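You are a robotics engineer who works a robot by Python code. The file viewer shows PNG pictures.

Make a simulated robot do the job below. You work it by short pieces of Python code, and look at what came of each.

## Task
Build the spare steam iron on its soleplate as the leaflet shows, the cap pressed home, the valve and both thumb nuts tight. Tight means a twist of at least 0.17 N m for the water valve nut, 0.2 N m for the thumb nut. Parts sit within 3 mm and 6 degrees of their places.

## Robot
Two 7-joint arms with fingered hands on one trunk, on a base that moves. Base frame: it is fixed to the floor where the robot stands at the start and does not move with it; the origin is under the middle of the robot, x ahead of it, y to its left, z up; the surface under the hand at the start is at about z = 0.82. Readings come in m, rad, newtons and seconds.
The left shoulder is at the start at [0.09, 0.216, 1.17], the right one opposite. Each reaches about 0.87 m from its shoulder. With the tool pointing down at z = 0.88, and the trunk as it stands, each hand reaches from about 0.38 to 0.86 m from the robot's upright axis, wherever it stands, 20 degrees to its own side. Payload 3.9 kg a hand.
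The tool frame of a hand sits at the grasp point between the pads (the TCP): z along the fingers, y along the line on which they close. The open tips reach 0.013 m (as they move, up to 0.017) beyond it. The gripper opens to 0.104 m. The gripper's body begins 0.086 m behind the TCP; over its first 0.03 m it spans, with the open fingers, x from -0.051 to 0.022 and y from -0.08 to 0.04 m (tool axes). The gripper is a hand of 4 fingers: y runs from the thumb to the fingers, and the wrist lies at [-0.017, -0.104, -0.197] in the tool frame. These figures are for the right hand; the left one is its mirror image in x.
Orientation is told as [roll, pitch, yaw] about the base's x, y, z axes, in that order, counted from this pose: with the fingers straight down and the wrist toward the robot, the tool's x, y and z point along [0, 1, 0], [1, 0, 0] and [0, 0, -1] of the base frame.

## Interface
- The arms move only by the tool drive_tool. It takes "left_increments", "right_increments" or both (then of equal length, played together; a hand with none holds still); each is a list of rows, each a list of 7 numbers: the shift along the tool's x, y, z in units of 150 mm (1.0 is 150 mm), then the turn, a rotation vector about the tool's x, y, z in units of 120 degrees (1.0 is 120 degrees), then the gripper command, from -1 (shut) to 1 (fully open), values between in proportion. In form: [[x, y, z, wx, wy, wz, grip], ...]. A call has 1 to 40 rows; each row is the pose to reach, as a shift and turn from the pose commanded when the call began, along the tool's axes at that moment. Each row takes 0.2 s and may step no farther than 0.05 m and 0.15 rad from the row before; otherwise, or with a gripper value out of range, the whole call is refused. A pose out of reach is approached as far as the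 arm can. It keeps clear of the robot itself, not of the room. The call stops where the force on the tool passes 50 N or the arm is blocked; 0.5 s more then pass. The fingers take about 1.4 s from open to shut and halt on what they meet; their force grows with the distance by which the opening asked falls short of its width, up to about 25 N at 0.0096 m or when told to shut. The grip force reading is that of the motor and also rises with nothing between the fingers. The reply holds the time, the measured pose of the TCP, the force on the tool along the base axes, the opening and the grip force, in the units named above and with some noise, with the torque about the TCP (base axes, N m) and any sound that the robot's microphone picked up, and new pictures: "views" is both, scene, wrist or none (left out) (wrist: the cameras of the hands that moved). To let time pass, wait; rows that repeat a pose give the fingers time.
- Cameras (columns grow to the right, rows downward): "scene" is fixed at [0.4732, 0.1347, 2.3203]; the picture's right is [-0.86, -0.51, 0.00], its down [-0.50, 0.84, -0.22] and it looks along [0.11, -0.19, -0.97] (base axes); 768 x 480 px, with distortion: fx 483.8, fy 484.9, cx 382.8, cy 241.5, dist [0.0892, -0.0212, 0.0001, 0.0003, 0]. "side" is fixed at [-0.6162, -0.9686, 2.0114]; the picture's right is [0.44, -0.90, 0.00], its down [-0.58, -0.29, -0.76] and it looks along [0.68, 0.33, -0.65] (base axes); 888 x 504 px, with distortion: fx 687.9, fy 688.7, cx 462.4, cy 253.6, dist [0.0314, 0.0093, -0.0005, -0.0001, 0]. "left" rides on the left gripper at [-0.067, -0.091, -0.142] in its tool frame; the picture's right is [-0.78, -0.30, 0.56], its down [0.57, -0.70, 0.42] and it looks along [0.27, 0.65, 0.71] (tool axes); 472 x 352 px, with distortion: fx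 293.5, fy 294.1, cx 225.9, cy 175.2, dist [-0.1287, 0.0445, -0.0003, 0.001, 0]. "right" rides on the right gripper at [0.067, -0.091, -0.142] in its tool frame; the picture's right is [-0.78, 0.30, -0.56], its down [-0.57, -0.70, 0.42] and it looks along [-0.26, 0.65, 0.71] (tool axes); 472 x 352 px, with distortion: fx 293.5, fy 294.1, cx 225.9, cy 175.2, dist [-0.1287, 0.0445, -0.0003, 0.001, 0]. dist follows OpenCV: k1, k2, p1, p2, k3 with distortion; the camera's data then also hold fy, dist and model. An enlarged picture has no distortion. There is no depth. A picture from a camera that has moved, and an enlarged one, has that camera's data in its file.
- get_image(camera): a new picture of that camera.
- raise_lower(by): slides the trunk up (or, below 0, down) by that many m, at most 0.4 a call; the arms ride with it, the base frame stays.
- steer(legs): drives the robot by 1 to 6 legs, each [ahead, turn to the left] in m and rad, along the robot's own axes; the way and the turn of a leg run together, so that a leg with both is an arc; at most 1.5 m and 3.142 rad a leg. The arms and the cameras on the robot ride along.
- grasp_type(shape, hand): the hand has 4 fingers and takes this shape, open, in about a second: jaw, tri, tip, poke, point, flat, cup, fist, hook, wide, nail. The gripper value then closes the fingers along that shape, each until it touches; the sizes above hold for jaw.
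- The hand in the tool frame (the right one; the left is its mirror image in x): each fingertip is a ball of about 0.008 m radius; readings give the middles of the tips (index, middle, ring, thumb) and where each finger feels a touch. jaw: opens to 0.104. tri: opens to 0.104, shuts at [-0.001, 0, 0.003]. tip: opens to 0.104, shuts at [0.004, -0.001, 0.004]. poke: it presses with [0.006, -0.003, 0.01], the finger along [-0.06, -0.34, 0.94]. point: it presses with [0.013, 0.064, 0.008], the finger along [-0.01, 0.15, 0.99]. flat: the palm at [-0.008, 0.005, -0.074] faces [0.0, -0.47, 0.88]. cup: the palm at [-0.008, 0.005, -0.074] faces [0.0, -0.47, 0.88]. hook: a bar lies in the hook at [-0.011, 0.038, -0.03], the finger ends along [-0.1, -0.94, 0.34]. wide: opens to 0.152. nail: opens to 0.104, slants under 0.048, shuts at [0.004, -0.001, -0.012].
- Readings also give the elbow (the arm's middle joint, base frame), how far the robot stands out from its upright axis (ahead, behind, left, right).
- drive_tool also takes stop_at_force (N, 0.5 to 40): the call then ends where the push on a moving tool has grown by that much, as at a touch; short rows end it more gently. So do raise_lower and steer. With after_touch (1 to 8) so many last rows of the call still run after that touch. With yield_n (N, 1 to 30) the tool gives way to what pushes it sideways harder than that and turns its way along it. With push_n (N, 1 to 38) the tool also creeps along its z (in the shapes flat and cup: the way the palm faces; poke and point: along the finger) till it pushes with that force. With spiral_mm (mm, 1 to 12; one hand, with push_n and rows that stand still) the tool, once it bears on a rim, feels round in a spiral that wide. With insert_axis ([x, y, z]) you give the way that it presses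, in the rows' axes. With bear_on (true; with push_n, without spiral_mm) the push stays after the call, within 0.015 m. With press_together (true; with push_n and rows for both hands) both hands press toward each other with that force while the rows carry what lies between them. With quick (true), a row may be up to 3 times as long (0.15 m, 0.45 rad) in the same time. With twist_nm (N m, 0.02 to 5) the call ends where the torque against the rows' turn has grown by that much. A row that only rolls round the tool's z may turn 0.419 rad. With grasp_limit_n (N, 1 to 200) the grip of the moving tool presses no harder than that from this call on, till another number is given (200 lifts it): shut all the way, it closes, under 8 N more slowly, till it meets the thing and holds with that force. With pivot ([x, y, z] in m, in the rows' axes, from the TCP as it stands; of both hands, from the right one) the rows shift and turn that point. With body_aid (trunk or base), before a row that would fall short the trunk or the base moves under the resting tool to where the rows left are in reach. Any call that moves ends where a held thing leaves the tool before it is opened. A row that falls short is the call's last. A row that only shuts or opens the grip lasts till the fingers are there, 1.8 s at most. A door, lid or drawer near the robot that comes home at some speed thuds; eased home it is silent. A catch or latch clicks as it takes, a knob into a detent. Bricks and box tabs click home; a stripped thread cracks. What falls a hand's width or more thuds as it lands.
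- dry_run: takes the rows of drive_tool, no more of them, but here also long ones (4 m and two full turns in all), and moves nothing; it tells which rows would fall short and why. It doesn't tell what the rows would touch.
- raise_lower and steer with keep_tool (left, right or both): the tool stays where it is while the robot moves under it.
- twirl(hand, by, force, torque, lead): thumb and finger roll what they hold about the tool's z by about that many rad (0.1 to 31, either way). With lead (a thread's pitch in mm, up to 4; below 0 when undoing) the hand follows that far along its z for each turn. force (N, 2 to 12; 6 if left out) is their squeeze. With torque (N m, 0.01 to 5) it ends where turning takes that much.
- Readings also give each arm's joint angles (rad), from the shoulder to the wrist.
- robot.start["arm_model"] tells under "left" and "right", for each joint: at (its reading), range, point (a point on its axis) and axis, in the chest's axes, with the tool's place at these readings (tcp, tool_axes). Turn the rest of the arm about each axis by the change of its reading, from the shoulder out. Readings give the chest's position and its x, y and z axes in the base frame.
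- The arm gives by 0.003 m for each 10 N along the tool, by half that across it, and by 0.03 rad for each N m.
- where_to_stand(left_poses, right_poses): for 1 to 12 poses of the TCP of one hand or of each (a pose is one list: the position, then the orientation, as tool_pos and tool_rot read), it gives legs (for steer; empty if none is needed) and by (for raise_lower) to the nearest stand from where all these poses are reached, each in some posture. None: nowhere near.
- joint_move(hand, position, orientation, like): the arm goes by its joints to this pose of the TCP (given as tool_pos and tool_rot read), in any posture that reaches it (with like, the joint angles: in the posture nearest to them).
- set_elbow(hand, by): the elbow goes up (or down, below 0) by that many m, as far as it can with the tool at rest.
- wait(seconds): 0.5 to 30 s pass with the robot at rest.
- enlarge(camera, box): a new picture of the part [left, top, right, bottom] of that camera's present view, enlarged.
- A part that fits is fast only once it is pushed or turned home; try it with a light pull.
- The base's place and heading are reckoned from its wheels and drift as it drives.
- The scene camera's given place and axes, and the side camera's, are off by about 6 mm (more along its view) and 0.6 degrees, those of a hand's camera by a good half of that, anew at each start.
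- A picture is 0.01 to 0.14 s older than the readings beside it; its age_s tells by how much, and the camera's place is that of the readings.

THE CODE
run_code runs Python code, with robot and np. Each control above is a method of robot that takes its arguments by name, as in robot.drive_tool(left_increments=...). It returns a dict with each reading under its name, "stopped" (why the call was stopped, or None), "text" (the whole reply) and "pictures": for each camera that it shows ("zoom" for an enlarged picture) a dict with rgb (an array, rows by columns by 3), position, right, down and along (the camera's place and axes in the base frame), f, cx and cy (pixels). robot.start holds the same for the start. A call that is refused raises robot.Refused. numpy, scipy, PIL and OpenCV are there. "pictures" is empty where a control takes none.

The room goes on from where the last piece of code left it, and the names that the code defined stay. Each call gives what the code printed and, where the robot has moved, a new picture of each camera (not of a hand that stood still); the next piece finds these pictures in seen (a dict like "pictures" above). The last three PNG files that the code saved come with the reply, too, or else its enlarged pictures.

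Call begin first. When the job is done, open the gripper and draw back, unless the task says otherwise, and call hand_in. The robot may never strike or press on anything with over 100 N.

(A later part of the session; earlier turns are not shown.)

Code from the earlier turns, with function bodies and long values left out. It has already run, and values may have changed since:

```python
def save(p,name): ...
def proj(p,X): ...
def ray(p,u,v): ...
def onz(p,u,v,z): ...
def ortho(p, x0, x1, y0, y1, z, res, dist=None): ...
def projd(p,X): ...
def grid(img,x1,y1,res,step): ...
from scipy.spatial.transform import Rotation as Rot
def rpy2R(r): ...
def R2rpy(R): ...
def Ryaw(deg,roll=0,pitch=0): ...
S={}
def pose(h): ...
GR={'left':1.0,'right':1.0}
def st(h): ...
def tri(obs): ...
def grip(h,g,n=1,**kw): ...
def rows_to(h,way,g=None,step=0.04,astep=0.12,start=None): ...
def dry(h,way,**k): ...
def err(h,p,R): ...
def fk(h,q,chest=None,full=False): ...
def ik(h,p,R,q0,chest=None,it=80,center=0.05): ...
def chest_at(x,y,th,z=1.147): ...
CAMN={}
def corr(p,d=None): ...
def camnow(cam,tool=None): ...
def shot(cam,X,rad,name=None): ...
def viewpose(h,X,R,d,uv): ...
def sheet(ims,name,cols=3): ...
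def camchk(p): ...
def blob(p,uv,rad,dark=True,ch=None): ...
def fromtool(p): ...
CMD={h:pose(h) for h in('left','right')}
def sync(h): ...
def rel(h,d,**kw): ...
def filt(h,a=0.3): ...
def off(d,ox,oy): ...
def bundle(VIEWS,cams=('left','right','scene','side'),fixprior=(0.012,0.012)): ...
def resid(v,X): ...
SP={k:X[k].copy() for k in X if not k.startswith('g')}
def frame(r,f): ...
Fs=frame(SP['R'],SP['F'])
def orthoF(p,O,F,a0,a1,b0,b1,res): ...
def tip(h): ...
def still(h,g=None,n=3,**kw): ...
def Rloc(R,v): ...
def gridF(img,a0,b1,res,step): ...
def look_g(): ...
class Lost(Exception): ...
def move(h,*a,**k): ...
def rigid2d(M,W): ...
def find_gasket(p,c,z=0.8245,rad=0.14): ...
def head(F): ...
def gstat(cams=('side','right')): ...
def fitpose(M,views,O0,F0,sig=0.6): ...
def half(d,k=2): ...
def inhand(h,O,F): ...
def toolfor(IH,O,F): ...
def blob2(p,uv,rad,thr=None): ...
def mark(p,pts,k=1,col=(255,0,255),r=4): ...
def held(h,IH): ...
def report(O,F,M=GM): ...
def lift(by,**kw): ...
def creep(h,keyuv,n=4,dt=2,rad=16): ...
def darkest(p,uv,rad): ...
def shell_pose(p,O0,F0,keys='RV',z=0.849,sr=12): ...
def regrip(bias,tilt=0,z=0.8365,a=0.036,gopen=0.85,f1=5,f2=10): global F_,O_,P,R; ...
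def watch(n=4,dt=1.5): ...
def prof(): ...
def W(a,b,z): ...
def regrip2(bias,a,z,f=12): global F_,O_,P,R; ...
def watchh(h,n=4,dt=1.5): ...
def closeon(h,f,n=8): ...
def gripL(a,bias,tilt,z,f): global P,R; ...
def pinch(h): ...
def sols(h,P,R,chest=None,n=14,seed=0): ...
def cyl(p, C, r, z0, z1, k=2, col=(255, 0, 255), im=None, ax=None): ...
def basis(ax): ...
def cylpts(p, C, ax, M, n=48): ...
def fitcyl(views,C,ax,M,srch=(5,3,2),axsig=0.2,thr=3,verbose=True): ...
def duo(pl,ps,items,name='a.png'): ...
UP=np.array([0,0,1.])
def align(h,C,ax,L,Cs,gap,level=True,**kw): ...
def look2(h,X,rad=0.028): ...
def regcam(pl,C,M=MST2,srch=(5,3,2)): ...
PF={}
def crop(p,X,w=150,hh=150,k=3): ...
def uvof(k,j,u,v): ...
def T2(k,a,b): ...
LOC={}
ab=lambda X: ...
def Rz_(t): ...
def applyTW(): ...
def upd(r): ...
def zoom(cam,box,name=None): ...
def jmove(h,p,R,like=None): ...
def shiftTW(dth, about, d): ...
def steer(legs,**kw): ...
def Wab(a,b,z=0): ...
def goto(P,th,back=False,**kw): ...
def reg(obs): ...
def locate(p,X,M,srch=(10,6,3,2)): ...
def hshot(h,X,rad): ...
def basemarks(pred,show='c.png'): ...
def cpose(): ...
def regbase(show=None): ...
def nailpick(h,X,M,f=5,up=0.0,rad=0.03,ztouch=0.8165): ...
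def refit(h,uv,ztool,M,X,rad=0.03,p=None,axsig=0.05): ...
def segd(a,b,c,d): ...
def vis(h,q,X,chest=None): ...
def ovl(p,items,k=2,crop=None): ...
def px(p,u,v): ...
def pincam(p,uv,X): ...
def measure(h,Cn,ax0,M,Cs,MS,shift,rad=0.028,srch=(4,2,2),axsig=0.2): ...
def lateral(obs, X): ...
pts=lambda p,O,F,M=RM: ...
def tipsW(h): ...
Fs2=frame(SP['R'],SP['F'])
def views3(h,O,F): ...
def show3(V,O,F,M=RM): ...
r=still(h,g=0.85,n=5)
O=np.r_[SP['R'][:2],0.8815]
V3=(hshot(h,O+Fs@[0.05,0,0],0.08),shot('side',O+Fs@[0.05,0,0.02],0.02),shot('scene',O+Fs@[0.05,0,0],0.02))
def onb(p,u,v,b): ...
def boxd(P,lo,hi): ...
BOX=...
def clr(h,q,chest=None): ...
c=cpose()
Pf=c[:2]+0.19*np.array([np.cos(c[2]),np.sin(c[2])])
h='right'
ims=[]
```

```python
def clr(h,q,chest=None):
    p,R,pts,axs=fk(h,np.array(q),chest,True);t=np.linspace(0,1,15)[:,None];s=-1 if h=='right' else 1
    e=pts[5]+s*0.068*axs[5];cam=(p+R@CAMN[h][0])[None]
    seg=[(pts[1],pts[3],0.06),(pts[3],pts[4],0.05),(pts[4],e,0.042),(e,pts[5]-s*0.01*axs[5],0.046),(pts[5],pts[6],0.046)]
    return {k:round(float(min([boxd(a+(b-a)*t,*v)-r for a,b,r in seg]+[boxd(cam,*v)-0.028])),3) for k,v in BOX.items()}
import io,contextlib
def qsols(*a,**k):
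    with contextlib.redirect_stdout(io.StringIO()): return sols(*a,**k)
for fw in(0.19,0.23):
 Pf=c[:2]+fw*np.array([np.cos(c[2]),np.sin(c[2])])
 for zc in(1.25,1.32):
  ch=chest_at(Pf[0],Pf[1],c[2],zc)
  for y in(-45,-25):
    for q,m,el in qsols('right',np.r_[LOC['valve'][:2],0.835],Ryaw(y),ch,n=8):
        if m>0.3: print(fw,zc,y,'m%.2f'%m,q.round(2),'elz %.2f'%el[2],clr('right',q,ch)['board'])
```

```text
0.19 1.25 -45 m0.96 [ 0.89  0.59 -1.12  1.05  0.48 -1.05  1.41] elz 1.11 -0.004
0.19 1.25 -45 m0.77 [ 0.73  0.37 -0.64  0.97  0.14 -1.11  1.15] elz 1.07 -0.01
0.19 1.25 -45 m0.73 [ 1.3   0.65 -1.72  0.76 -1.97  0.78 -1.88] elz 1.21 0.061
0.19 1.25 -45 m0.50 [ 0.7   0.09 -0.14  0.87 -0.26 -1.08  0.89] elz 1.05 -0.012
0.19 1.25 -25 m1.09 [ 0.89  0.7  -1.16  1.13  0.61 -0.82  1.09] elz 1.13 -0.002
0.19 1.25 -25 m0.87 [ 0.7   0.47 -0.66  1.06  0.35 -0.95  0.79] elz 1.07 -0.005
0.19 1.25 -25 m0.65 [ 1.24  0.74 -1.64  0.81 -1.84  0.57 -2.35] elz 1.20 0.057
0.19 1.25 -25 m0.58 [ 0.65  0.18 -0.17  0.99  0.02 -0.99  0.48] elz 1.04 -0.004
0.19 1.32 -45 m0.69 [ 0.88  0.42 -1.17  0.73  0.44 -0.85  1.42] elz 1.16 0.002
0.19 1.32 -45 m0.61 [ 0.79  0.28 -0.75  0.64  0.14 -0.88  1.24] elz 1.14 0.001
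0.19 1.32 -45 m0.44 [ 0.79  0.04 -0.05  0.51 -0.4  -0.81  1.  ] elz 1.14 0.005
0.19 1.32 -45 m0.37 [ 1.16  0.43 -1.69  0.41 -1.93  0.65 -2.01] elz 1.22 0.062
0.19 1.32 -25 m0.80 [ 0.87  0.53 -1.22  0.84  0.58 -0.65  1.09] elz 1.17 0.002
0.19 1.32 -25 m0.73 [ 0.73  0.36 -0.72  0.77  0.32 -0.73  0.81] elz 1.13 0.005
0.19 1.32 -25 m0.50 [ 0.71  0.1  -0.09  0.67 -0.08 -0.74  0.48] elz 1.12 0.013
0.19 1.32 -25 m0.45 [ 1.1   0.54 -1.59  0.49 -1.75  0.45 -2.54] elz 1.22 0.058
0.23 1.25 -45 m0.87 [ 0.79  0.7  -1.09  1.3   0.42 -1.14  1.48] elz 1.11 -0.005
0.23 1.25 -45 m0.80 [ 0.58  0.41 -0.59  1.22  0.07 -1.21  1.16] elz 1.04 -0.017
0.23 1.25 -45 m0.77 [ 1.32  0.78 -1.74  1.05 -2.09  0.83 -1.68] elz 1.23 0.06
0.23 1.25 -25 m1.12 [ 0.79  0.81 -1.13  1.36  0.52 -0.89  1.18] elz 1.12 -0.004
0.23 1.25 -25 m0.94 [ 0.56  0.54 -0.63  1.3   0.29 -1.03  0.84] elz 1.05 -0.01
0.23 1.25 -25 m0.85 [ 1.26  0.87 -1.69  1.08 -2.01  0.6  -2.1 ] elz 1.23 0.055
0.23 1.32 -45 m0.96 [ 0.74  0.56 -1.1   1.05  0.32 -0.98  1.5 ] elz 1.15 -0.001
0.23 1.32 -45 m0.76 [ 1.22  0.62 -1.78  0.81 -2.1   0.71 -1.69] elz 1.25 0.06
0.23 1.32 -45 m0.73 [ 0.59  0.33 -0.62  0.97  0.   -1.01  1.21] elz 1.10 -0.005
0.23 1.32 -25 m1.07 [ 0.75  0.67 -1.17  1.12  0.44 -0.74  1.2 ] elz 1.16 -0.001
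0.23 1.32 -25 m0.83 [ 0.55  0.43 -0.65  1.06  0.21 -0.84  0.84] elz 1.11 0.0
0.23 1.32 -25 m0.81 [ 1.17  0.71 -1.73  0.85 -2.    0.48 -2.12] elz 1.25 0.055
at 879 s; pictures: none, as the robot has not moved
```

```python
lift(0.087);print(S['chest position'])
h='right'
s=sols(h,np.array([0.36,-0.45,1.08]),Ryaw(-40),n=12)
for zc in(1.25,1.35):
  ch=chest_at(c[0],c[1],c[2],zc)
  for y in(-15,-45):
    for q,m,el in qsols(h,SP['V']+[0,0,0.015],Ryaw(y),ch,n=8):
        if m>0.2: print(zc,y,'m%.2f'%m,q.round(2),el.round(2),[float(v) for v in vis(h,q,SP['V'],ch)])
```

```text
[np.float64(-0.14276), np.float64(-0.0029), np.float64(1.2471)]
  m 0.76 [ 1.43  1.5  -1.36  1.75 -1.93  1.17 -2.02] elbow [-0.05 -0.51  1.33]
  m 0.46 [ 0.77  1.31 -0.72  2.05  0.86 -1.46  1.31] elbow [-0.05 -0.52  1.22]
  m 0.17 [ 0.6   0.07  0.13  1.85 -0.24 -1.84  0.33] elbow [ 0.05 -0.29  1.03]
  m 0.07 [-0.82  2.5   0.63  1.97  1.3  -0.8   1.61] elbow [-0.05 -0.45  1.42]
1.25 -15 m0.60 [ 1.66  0.67 -1.82  1.86 -2.26  1.1  -1.31] [ 0.14 -0.38  1.31] [0.082, 0.11, 0.103, 0.079]
1.25 -15 m0.42 [ 0.35  0.3  -0.93  1.98 -0.1  -1.59  1.06] [-0.03 -0.32  0.99] [0.181, 0.081, 0.103, 0.079]
1.25 -45 m0.65 [ 1.79  0.45 -1.92  1.68 -1.96  1.28 -0.89] [ 0.16 -0.31  1.33] [0.124, 0.157, 0.132, 0.093]
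1.25 -45 m0.22 [ 0.13 -0.18 -0.49  1.95  2.48  1.73 -2.33] [-0.06 -0.19  0.97] [0.219, 0.144, 0.132, 0.093]
1.25 -45 m0.21 [ 0.25 -0.05 -0.82  1.74 -0.51 -1.8   1.27] [-0.04 -0.22  0.98] [0.21, 0.131, 0.132, 0.093]
1.35 -15 m0.68 [ 0.23  0.27 -0.97  1.75 -0.22 -1.32  1.1 ] [-0.06 -0.31  1.08] [0.167, 0.095, 0.103, 0.079]
1.35 -15 m0.41 [ 1.48  0.51 -1.9   1.68 -2.45  1.03 -1.21] [ 0.15 -0.35  1.34] [0.134, 0.129, 0.103, 0.079]
1.35 -45 m0.58 [ 1.58  0.3  -1.99  1.49 -2.11  1.22 -0.83] [ 0.17 -0.29  1.35] [0.168, 0.172, 0.132, 0.093]
1.35 -45 m0.42 [ 0.2   0.01 -0.89  1.55 -0.48 -1.58  1.44] [-0.06 -0.24  1.07] [0.192, 0.136, 0.132, 0.093]
1.35 -45 m0.28 [ 0.06 -0.12 -0.5   1.75  2.51  1.5  -2.17] [-0.08 -0.2   1.07] [0.217, 0.152, 0.132, 0.093]
at 881 s; pictures: scene, right, left, side
```

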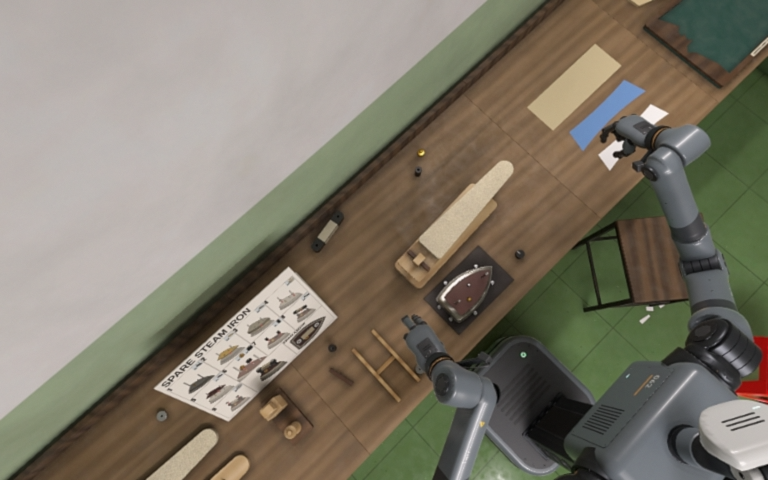

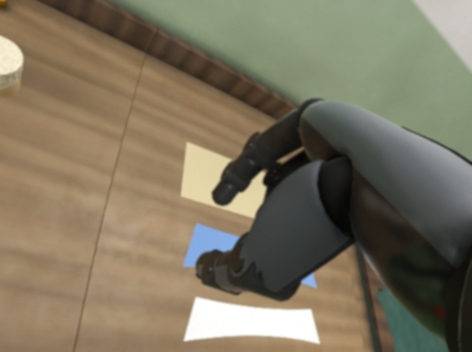

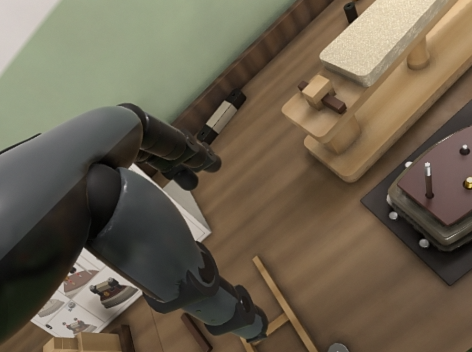

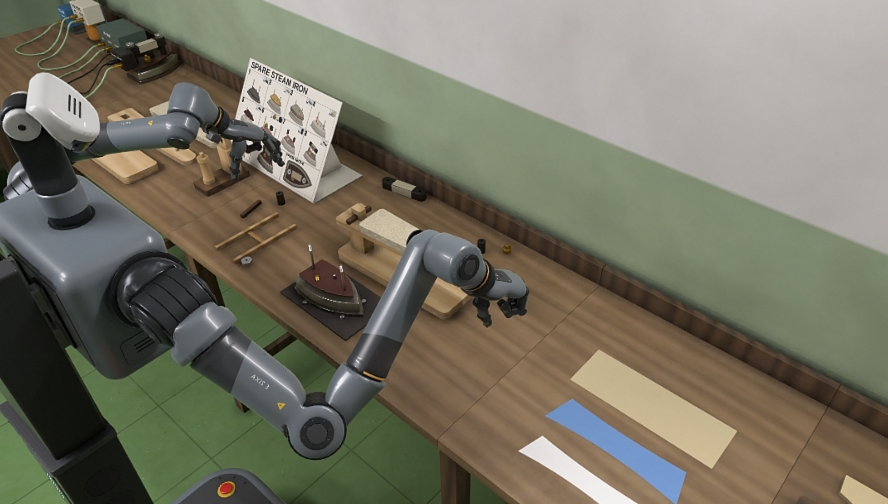

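```python
move(h,[0.26,-0.60,1.13],Ryaw(-40),check=True)
jmove(h,np.array([0.31,-0.52,1.12]),Ryaw(-40),like=[1.43,1.5,-1.36,1.75,-1.93,1.17,-2.02]);st(h);print(S['right_joint angles'],S['right_elbow'])
steer([[0.2,0]]);st(h);st('left')
Rp=Ryaw(-45);PCt={'right':np.array([0.0042,-0.0012,0]),'left':np.array([-0.0042,-0.0012,0])}
X=LOC['valve'].copy();P=np.r_[X[:2],0.8355]-Rp@PCt[h]
move(h,P+[0,0,0.10],Rp,via=[(P+[0,0,0.24],Rp)],check=True,step=0.03,hold=1);st(h);print(S['right_joint angles'],S['right_elbow'],clr(h,S['right_joint angles']))
MV=[('full',0.0028,0),('full',0.0112,0.0108),('near',0.011,0.0255),('sil',0.011,0.016,0.024)]
pr=hshot(h,X,0.03);save(ovl(pr,[(X,UP,MV)]),'a.png')
```

```text
right pos [ 0.3108 -0.5192  1.1188] rpy [  0.23   0.29 -39.9 ] F [0.0, 0.2, 0.4] T [-0.02, 0.0, -0.04] w 0.0328 gf 0.1 stop None
[1.347, 1.733, -1.265, 1.765, -1.782, 1.117, -2.255] [np.float64(-0.1183), np.float64(-0.51829), np.float64(1.3393)]
base ab [ 0.0402 -0.2978] heading -15.09
right pos [ 0.5084 -0.5705  1.1202] rpy [  0.     0.23 -39.73] F [-0.3, 0.0, 1.0] T [0.02, 0.0, 0.02] w 0.0328 gf 0.1 stop None
left pos [0.5912 0.0068 1.106 ] rpy [ -0.11  -0.17 -24.37] F [0.4, -0.7, 0.3] T [0.02, -0.02, -0.01] w 0.0929 gf 0.1 stop None
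right pos [ 0.6821 -0.4766  0.9372] rpy [ -0.06   0.17 -45.  ] F [0.7, -0.4, 0.1] T [-0.02, 0.0, 0.0] w 0.0328 gf 0.0 stop None
[1.281, 0.904, -1.368, 1.124, -2.145, 1.059, -1.925] [np.float64(0.28076), np.float64(-0.50164), np.float64(1.2414)] {'board': 0.126, 'studs': 0.316, 'table': 0.224, 'leaflet': 0.432}
at 893 s; pictures: scene, right, left, side, a.png
```

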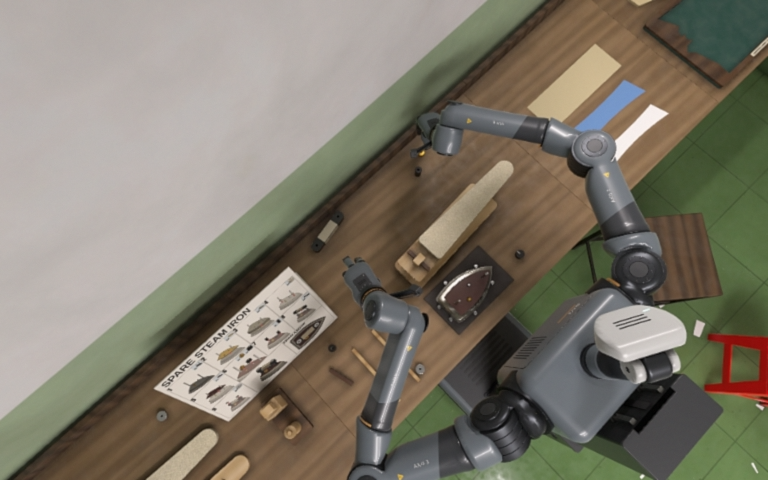

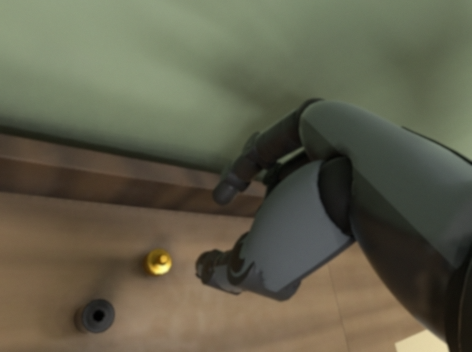

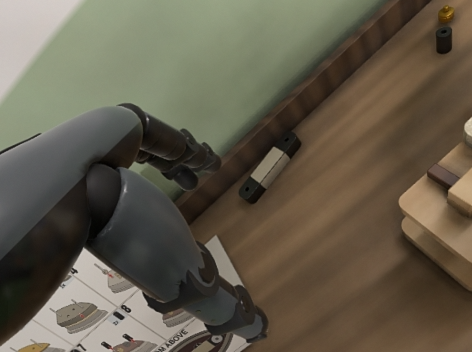

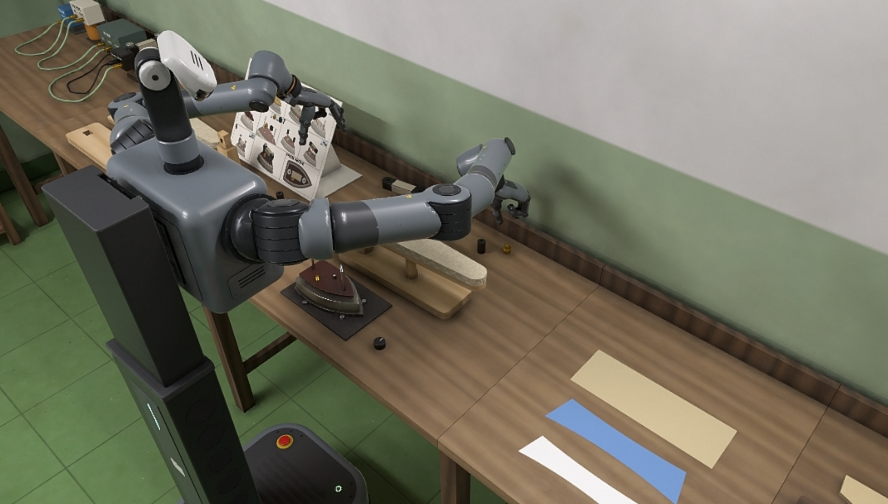

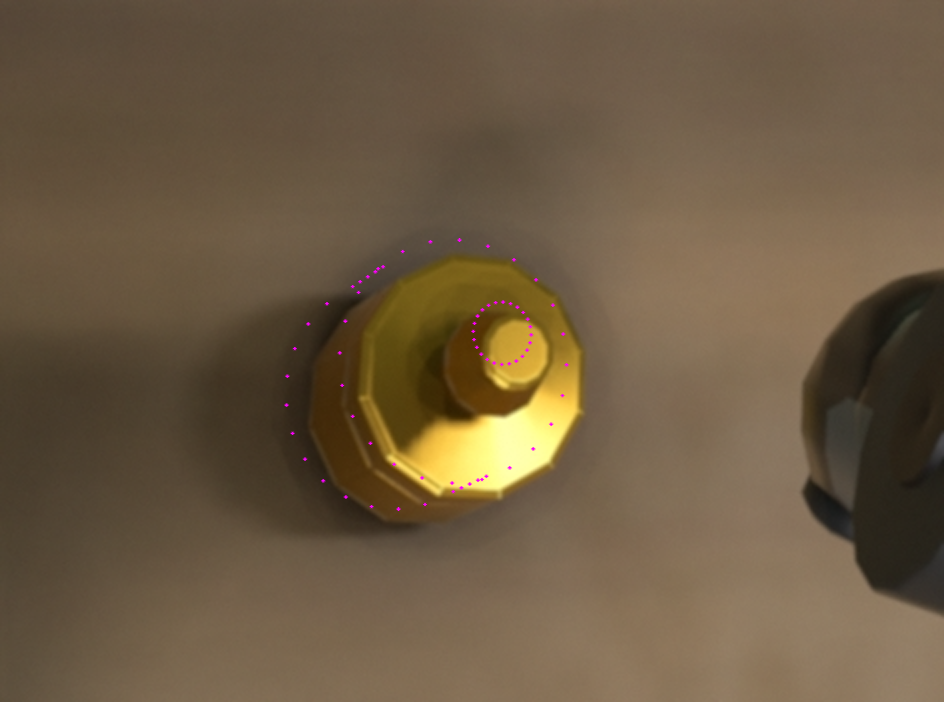

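```python
MV=[('full',0.003,0),('full',0.0111,0.0103),('near',0.0108,0.0245),('sil',0.011,0.016,0.023)]
X1=locate(pr,onz(pr,517/2,350/2,X[2]),MV,(4,2));print((X1-X)*1000)
P=np.r_[X1[:2],0.8355]-Rp@PCt[h]
r=move(h,P+[0,0,0.03],Rp,step=0.005,stop_at_force=2);st(h);print(S['right_joint angles'],clr(h,S['right_joint angles']))
pr=hshot(h,X1,0.035);X2=locate(pr,X1,MV,(5,3,2));print((X2-X1)*1000);ps=shot('side',X,0.02)
save(ovl(pr,[(X2,UP,MV)]),'a.png');save(mark(ps,[],2),'b.png')
```

```text
[-2.1047 -0.8587  0.    ]
right pos [ 0.6811 -0.4767  0.8662] rpy [ -0.06   0.17 -45.  ] F [0.0, 0.0, -0.4] T [0.02, -0.01, 0.0] w 0.0328 gf 0.0 stop None
[1.197, 0.805, -1.401, 1.002, -2.204, 0.948, -1.887] {'board': 0.078, 'studs': 0.297, 'table': 0.152, 'leaflet': 0.434}
[ 0.315  -1.1593  0.    ]
at 897 s; pictures: scene, right, side, a.png, b.png
```

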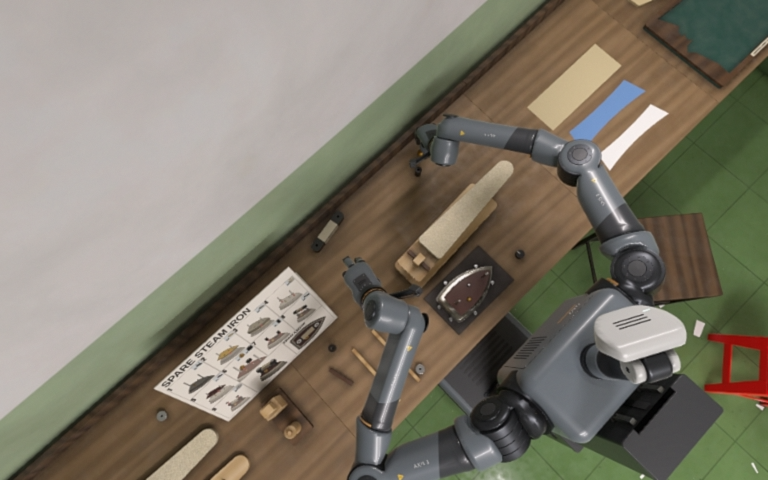

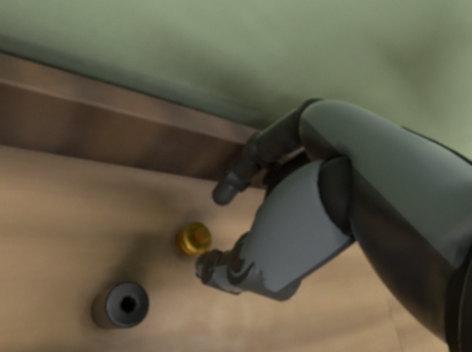

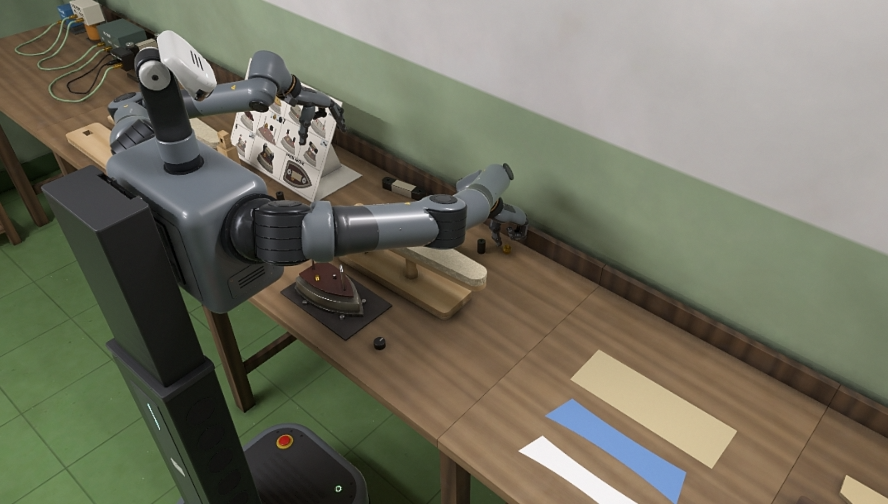

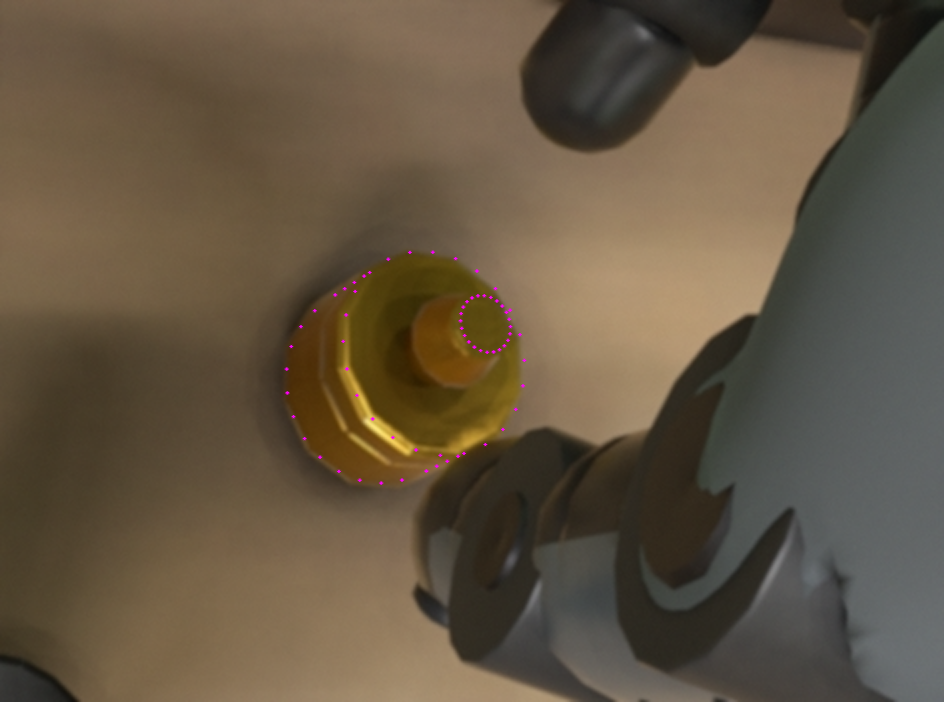

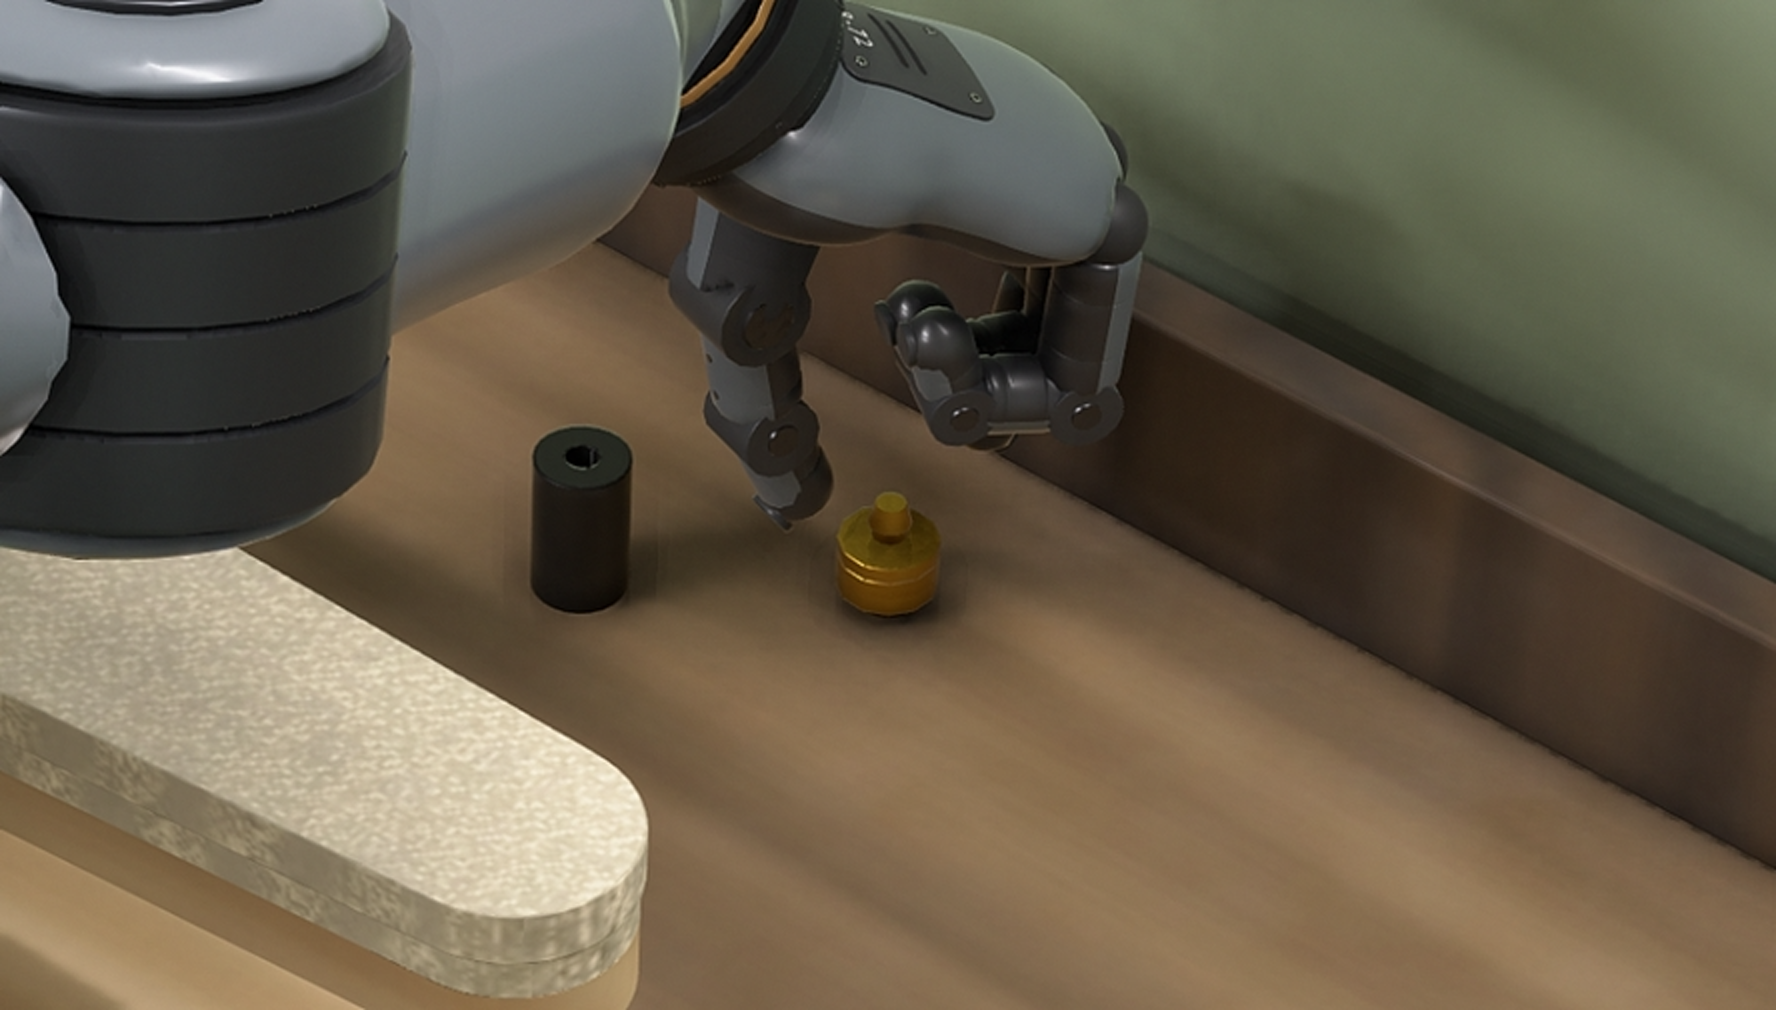

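```python
P=np.r_[X2[:2],CMD[h][0][2]]-Rp@PCt[h];move(h,P,Rp,hold=1)
r=rel(h,[0,0,0.829-P[2]],step=0.003,stop_at_force=2);st(h);tip(h);print(clr(h,S['right_joint angles']))
pr=hshot(h,X2,0.035);X3=locate(pr,X2,MV,(5,3,2));print('in tool',CMD[h][1].T@(X3-CMD[h][0]));save(ovl(pr,[(X3,UP,MV)]),'a.png')
ps=shot('side',X,0.02);save(mark(ps,[],2),'b.png')
```

```text
STOPPED stopped in row 13 (right hand): the force on the tool changed by as much as was asked; the commanded pose now lies on the row's line, as far along as the tool got
right pos [ 0.6812 -0.4785  0.8336] rpy [ -0.06   0.17 -45.  ] F [0.5, 0.0, -0.5] T [-0.01, -0.01, -0.02] w 0.0335 gf 0.1 stop stopped in row 13 (right hand): the force on the tool changed by as much as was asked; the commanded pose now lies on the row's line, as far along as the tool got
 tips [[0.0093, 0.0244, 0.0045], [-0.0112, -0.0031, -0.0468], [-0.0299, -0.0062, -0.0534], [-0.0004, -0.0251, 0.0038]] touch [[0.0122, 0.0251, 0.0133], None, None, None]
{'board': 0.059, 'studs': 0.284, 'table': 0.12, 'leaflet': 0.435}
in tool [ 0.0054 -0.0015 -0.0134]
at 900 s; pictures: scene, right, side, a.png, b.png
```

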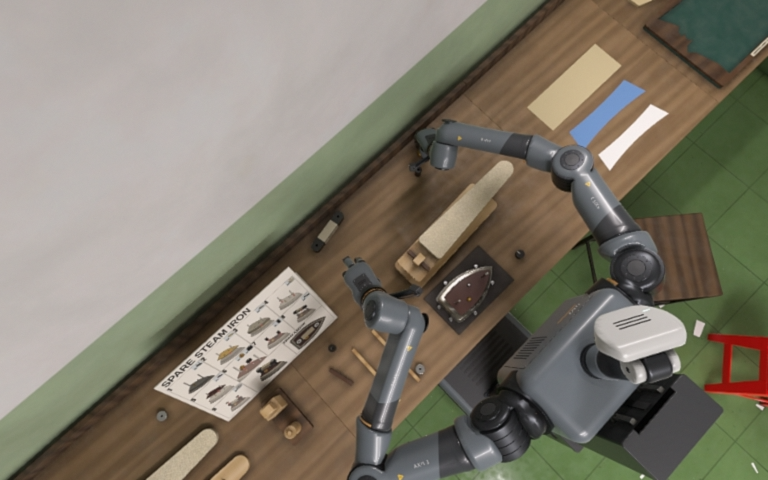

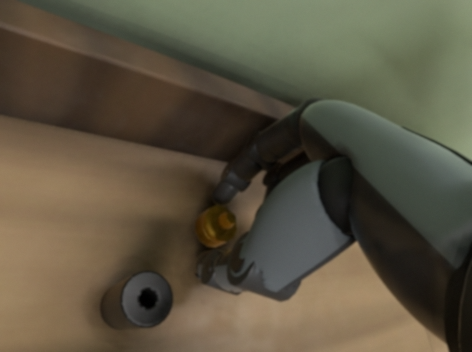

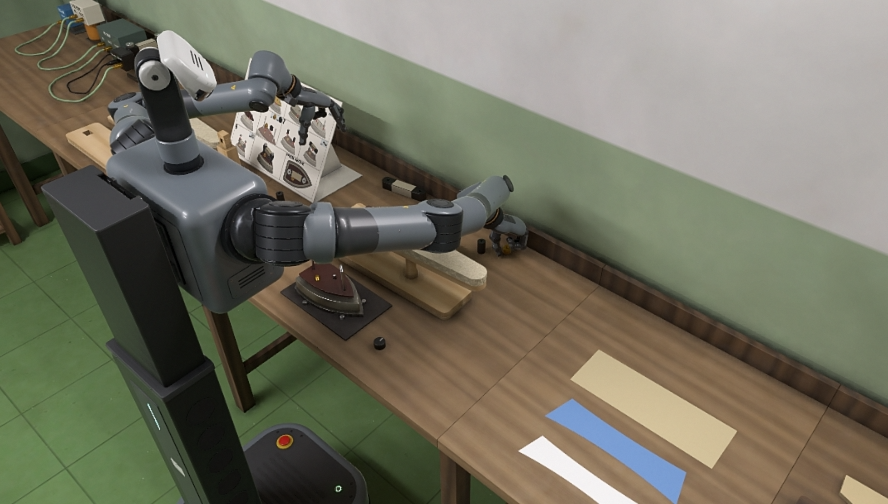

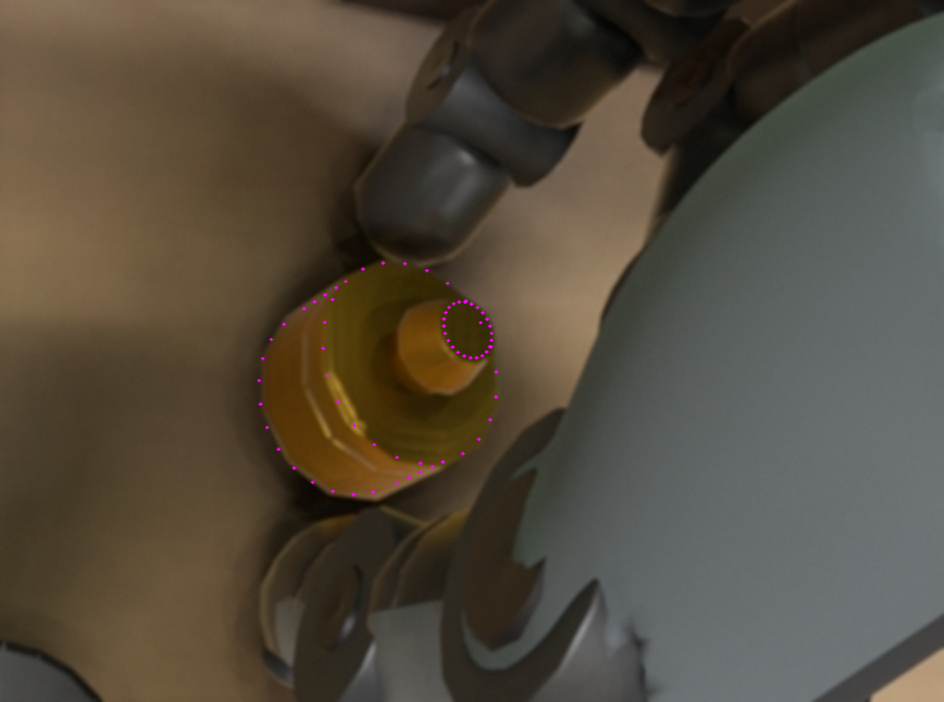

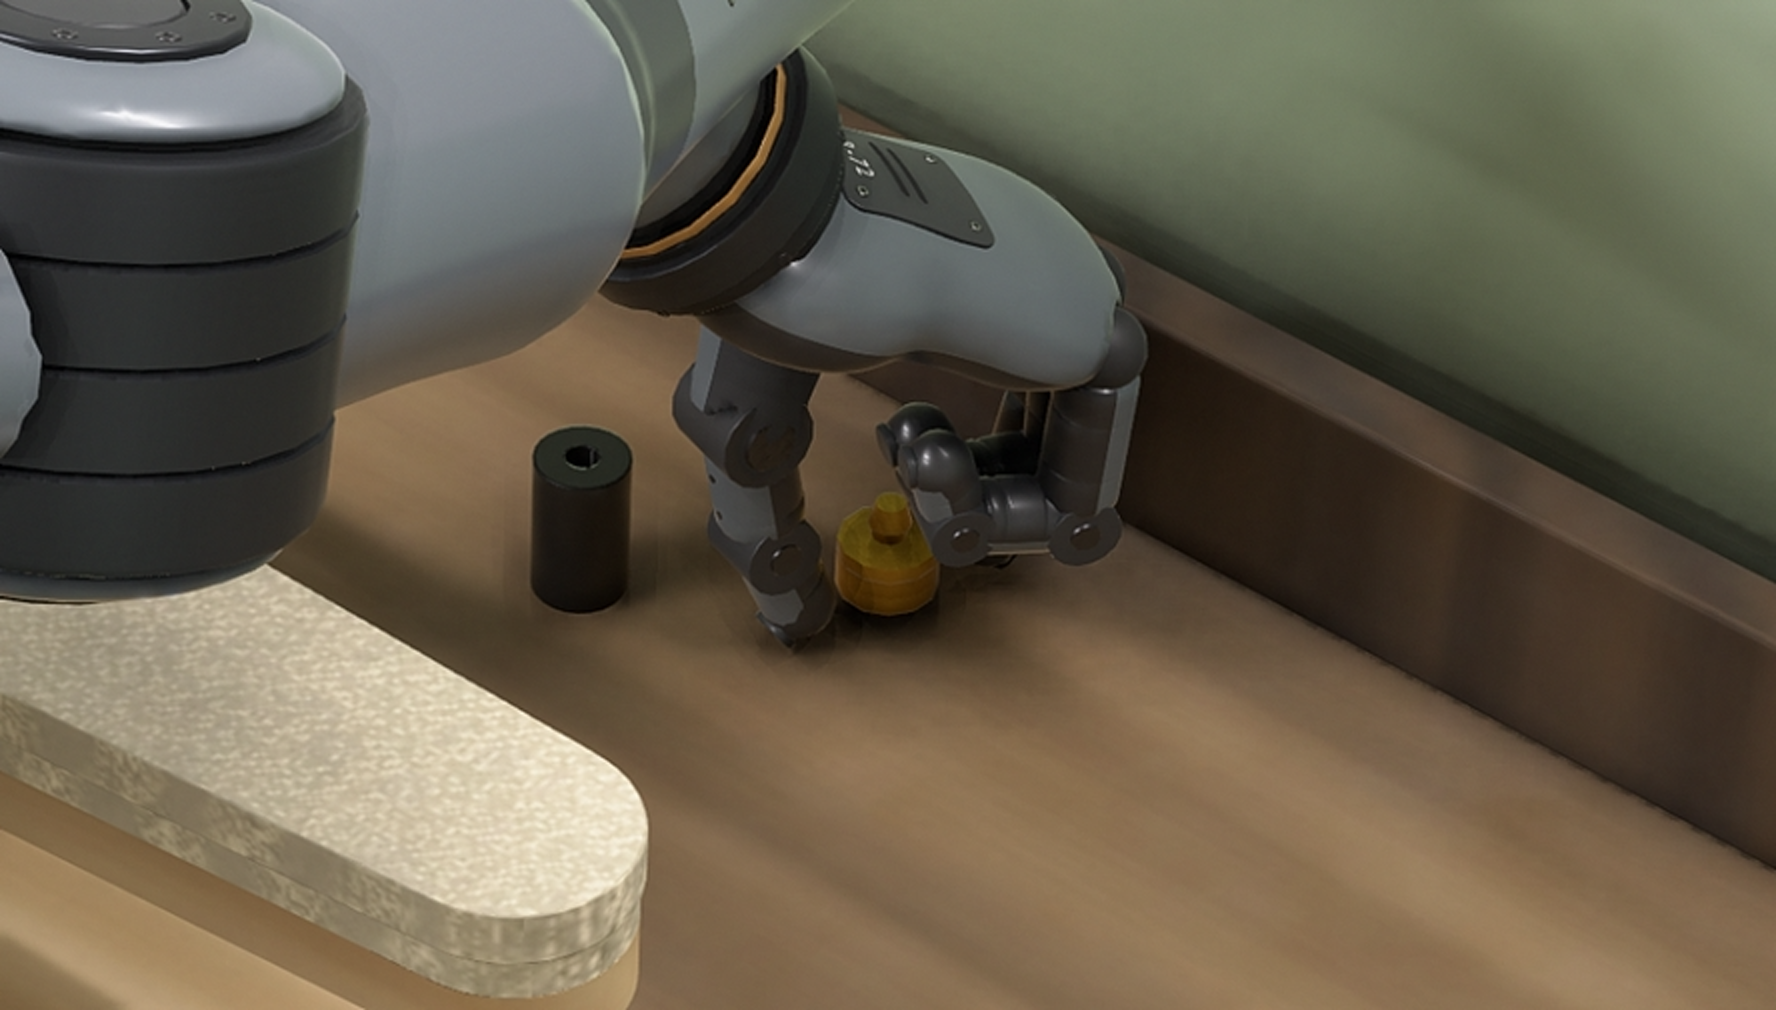

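```python
rel(h,CMD[h][1]@[0.0009,0,0]+[0,0,0.0015]);closeon(h,8)
rel(h,[0,0,0.016],step=0.006);upd(robot.wait(seconds=1.5));st(h);tip(h)
Xn=X3+[0,0,0.016];pl=hshot(h,Xn,0.035);ps=shot('side',Xn,0.02)
C,ax=fitcyl([pl],Xn,UP,MV,srch=(5,3,2),axsig=0.05);duo(pl,ps,[(C,ax,MV)])
IHv=(CMD[h][1].T@(C-CMD[h][0]),CMD[h][1].T@ax);print(IHv)
```

```text
right pos [ 0.6811 -0.478   0.8342] rpy [ -0.06   0.17 -45.  ] F [0.3, -0.4, 0.5] T [0.03, -0.02, 0.02] w 0.0172 gf 7.6 stop None
 tips [[0.0073, 0.015, 0.0041], [-0.0114, -0.0025, -0.057], [-0.0298, -0.0049, -0.0642], [-0.0012, -0.0183, 0.0039]] touch [[0.0058, 0.0101, 0.0042], None, None, [0.0021, -0.012, 0.0027]]
right pos [ 0.6808 -0.4778  0.8504] rpy [ -0.06   0.17 -45.  ] F [0.5, -0.2, -0.9] T [0.02, -0.01, 0.03] w 0.0167 gf 8.5 stop None
 tips [[0.0073, 0.015, 0.0041], [-0.0111, -0.0025, -0.0576], [-0.0301, -0.0039, -0.0648], [0.0003, -0.0186, 0.0023]] touch [[0.0049, 0.0101, 0.0042], None, None, [0.0033, -0.0111, 0.0025]]
fit C [ 0.683  -0.4722  0.8652] tilt xy deg [-1.4  3.9] med res px 0.65
(array([ 0.0048, -0.0032, -0.0141]), array([ 0.029 , -0.068 , -0.9973]))
at 907 s; pictures: scene, right, side, a.png
```

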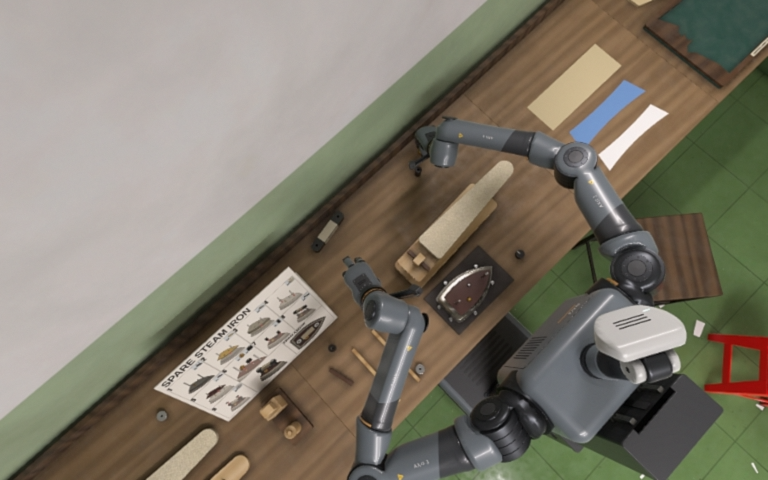

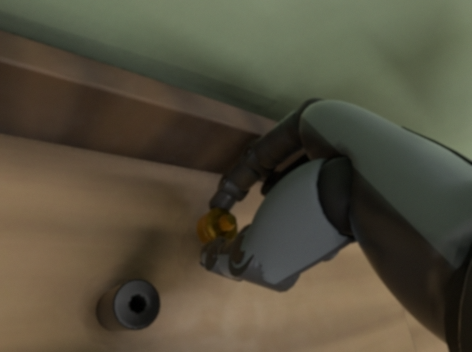

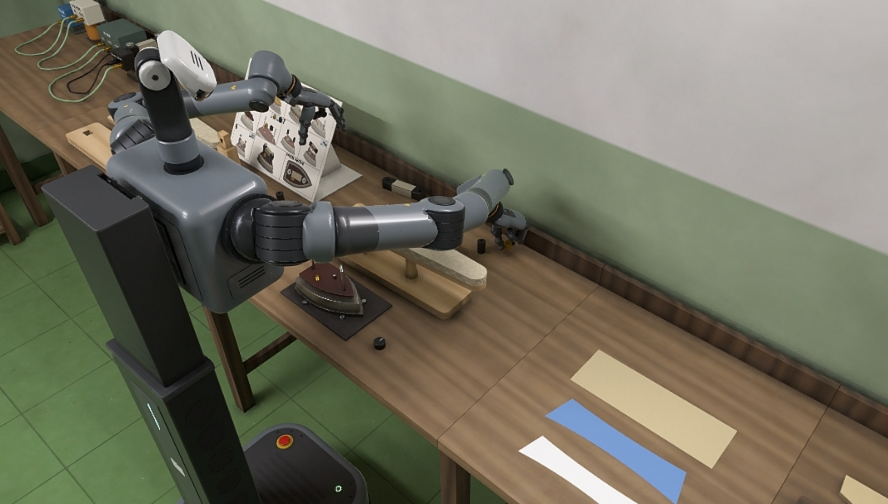

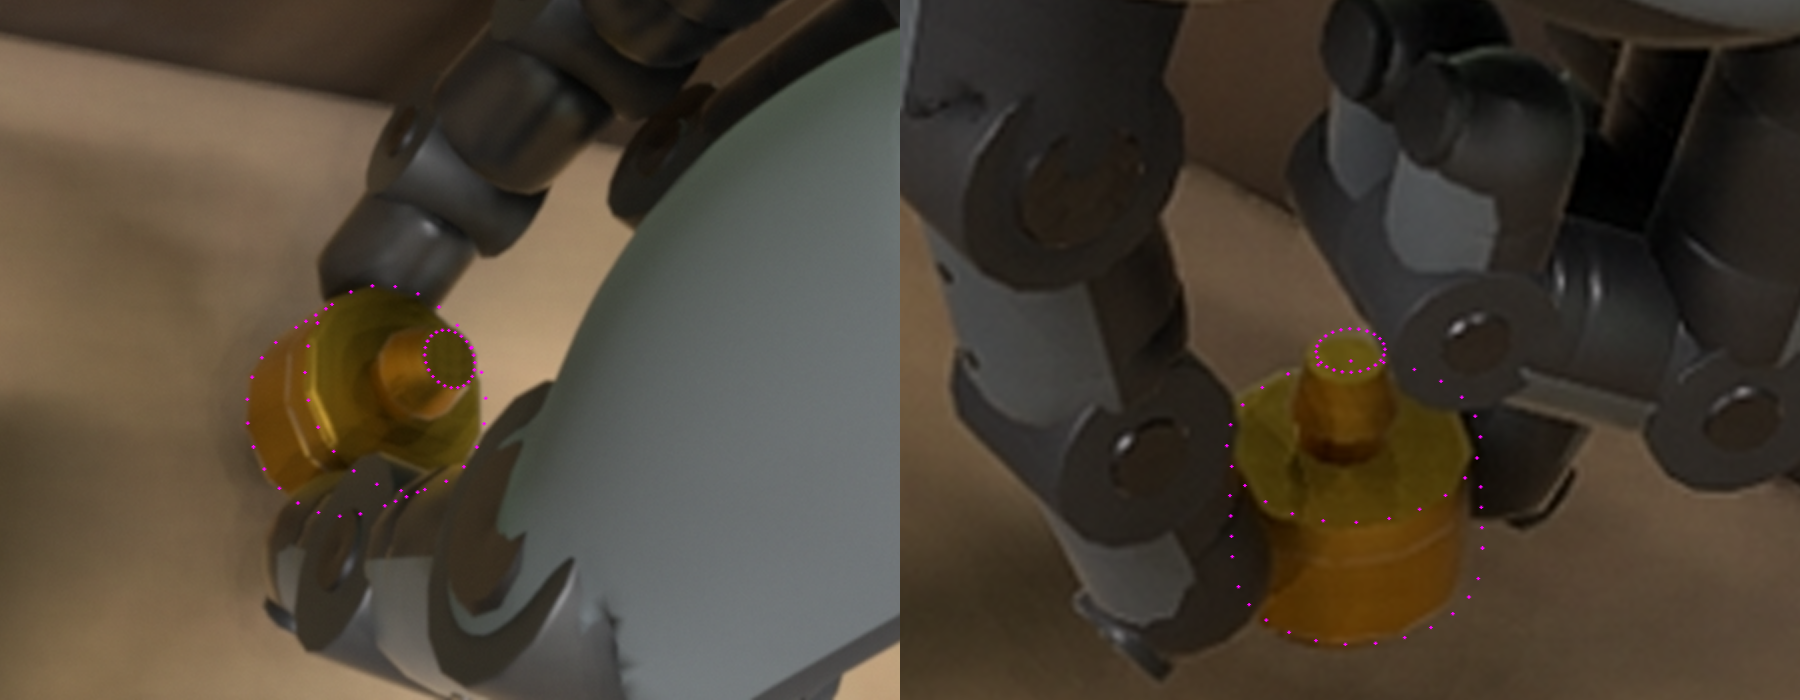

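```python
move(h,[0.52,-0.50,1.06],Ryaw(-35),via=[(CMD[h][0]+[-0.005,0,0.06],None),(CMD[h][0]+[-0.02,0,0.21],None)],step=0.025,check=True)
steer([[-0.2,0]]);regbase();st(h);tip(h)
Rv=Ryaw(-22);Rv=Rot.from_rotvec(np.cross(Rv@IHv[1],UP)).as_matrix()@Rv
Pt=SP['V']+[0,0,0.0265+0.016]-Rv@IHv[0]
move(h,Pt+[0,0,0.075],Rv,via=[(np.array([0.31,-0.28,1.03]),Rv)],step=0.03,check=True);st(h);print(S['right_joint angles'],S['right_elbow'],[float(v) for v in vis(h,np.array(S['right_joint angles']),SP['V'])])
r=move(h,Pt,Rv,step=0.005,stop_at_force=2,hold=1);st(h);print(S['right_joint angles'],S['right_elbow'],[float(v) for v in vis(h,np.array(S['right_joint angles']),SP['V'])])
pl=hshot(h,SP['V']+[0,0,0.018],0.033);ps=shot('side',SP['V']+[0,0,0.02],0.02)
MVS=[('full',0.0028,0),('sil',0.0038,0.003,0.011)]
C0=CMD[h][0]+CMD[h][1]@IHv[0];duo(pl,ps,[(C0,UP,MV),(SP['V'],UP,MVS)])
```

```text
base ab [ 0.0481 -0.4984] heading -15.03
code119:8: RuntimeWarning: invalid value encountered in divide
  c=np.array([(w*xx).sum(),(w*yy).sum()])/w.sum();pts.append(c);o[k]=onz(p,*c,0.25)
dth deg nan d mm [nan nan nan] res [nan nan]
NOT applied
right pos [ 0.3265 -0.4501  1.0567] rpy [  0.     0.17 -35.03] F [0.0, 0.3, -0.4] T [0.02, 0.05, -0.04] w 0.0179 gf 8.1 stop None
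 tips [[0.0073, 0.015, 0.0041], [-0.0111, -0.0025, -0.0576], [-0.0301, -0.0039, -0.0648], [-0.0003, -0.0167, 0.0023]] touch [[0.0055, 0.0112, 0.0027], None, None, [0.0013, -0.0119, 0.0022]]
off by [-4.1015  1.7224  0.6292]
right pos [ 0.3231 -0.127   0.997 ] rpy [  1.78   3.78 -22.08] F [-0.2, -0.2, -0.6] T [-0.04, 0.01, 0.0] w 0.0188 gf 8.5 stop None
[1.412, 0.838, -1.323, 1.963, -2.168, 1.447, -1.534] [np.float64(0.11367), np.float64(-0.43075), np.float64(1.27)] [0.03, 0.086, 0.168, 0.144]
right pos [ 0.3237 -0.1286  0.9232] rpy [  2.01   3.84 -22.14] F [0.1, -1.1, -1.0] T [-0.01, 0.0, 0.0] w 0.0188 gf 8.0 stop None
[1.316, 0.77, -1.428, 1.904, -2.32, 1.358, -1.475] [np.float64(0.11262), np.float64(-0.42556), np.float64(1.229)] [0.015, 0.062, 0.113, 0.087]
at 919 s; pictures: scene, right, left, side, a.png
```

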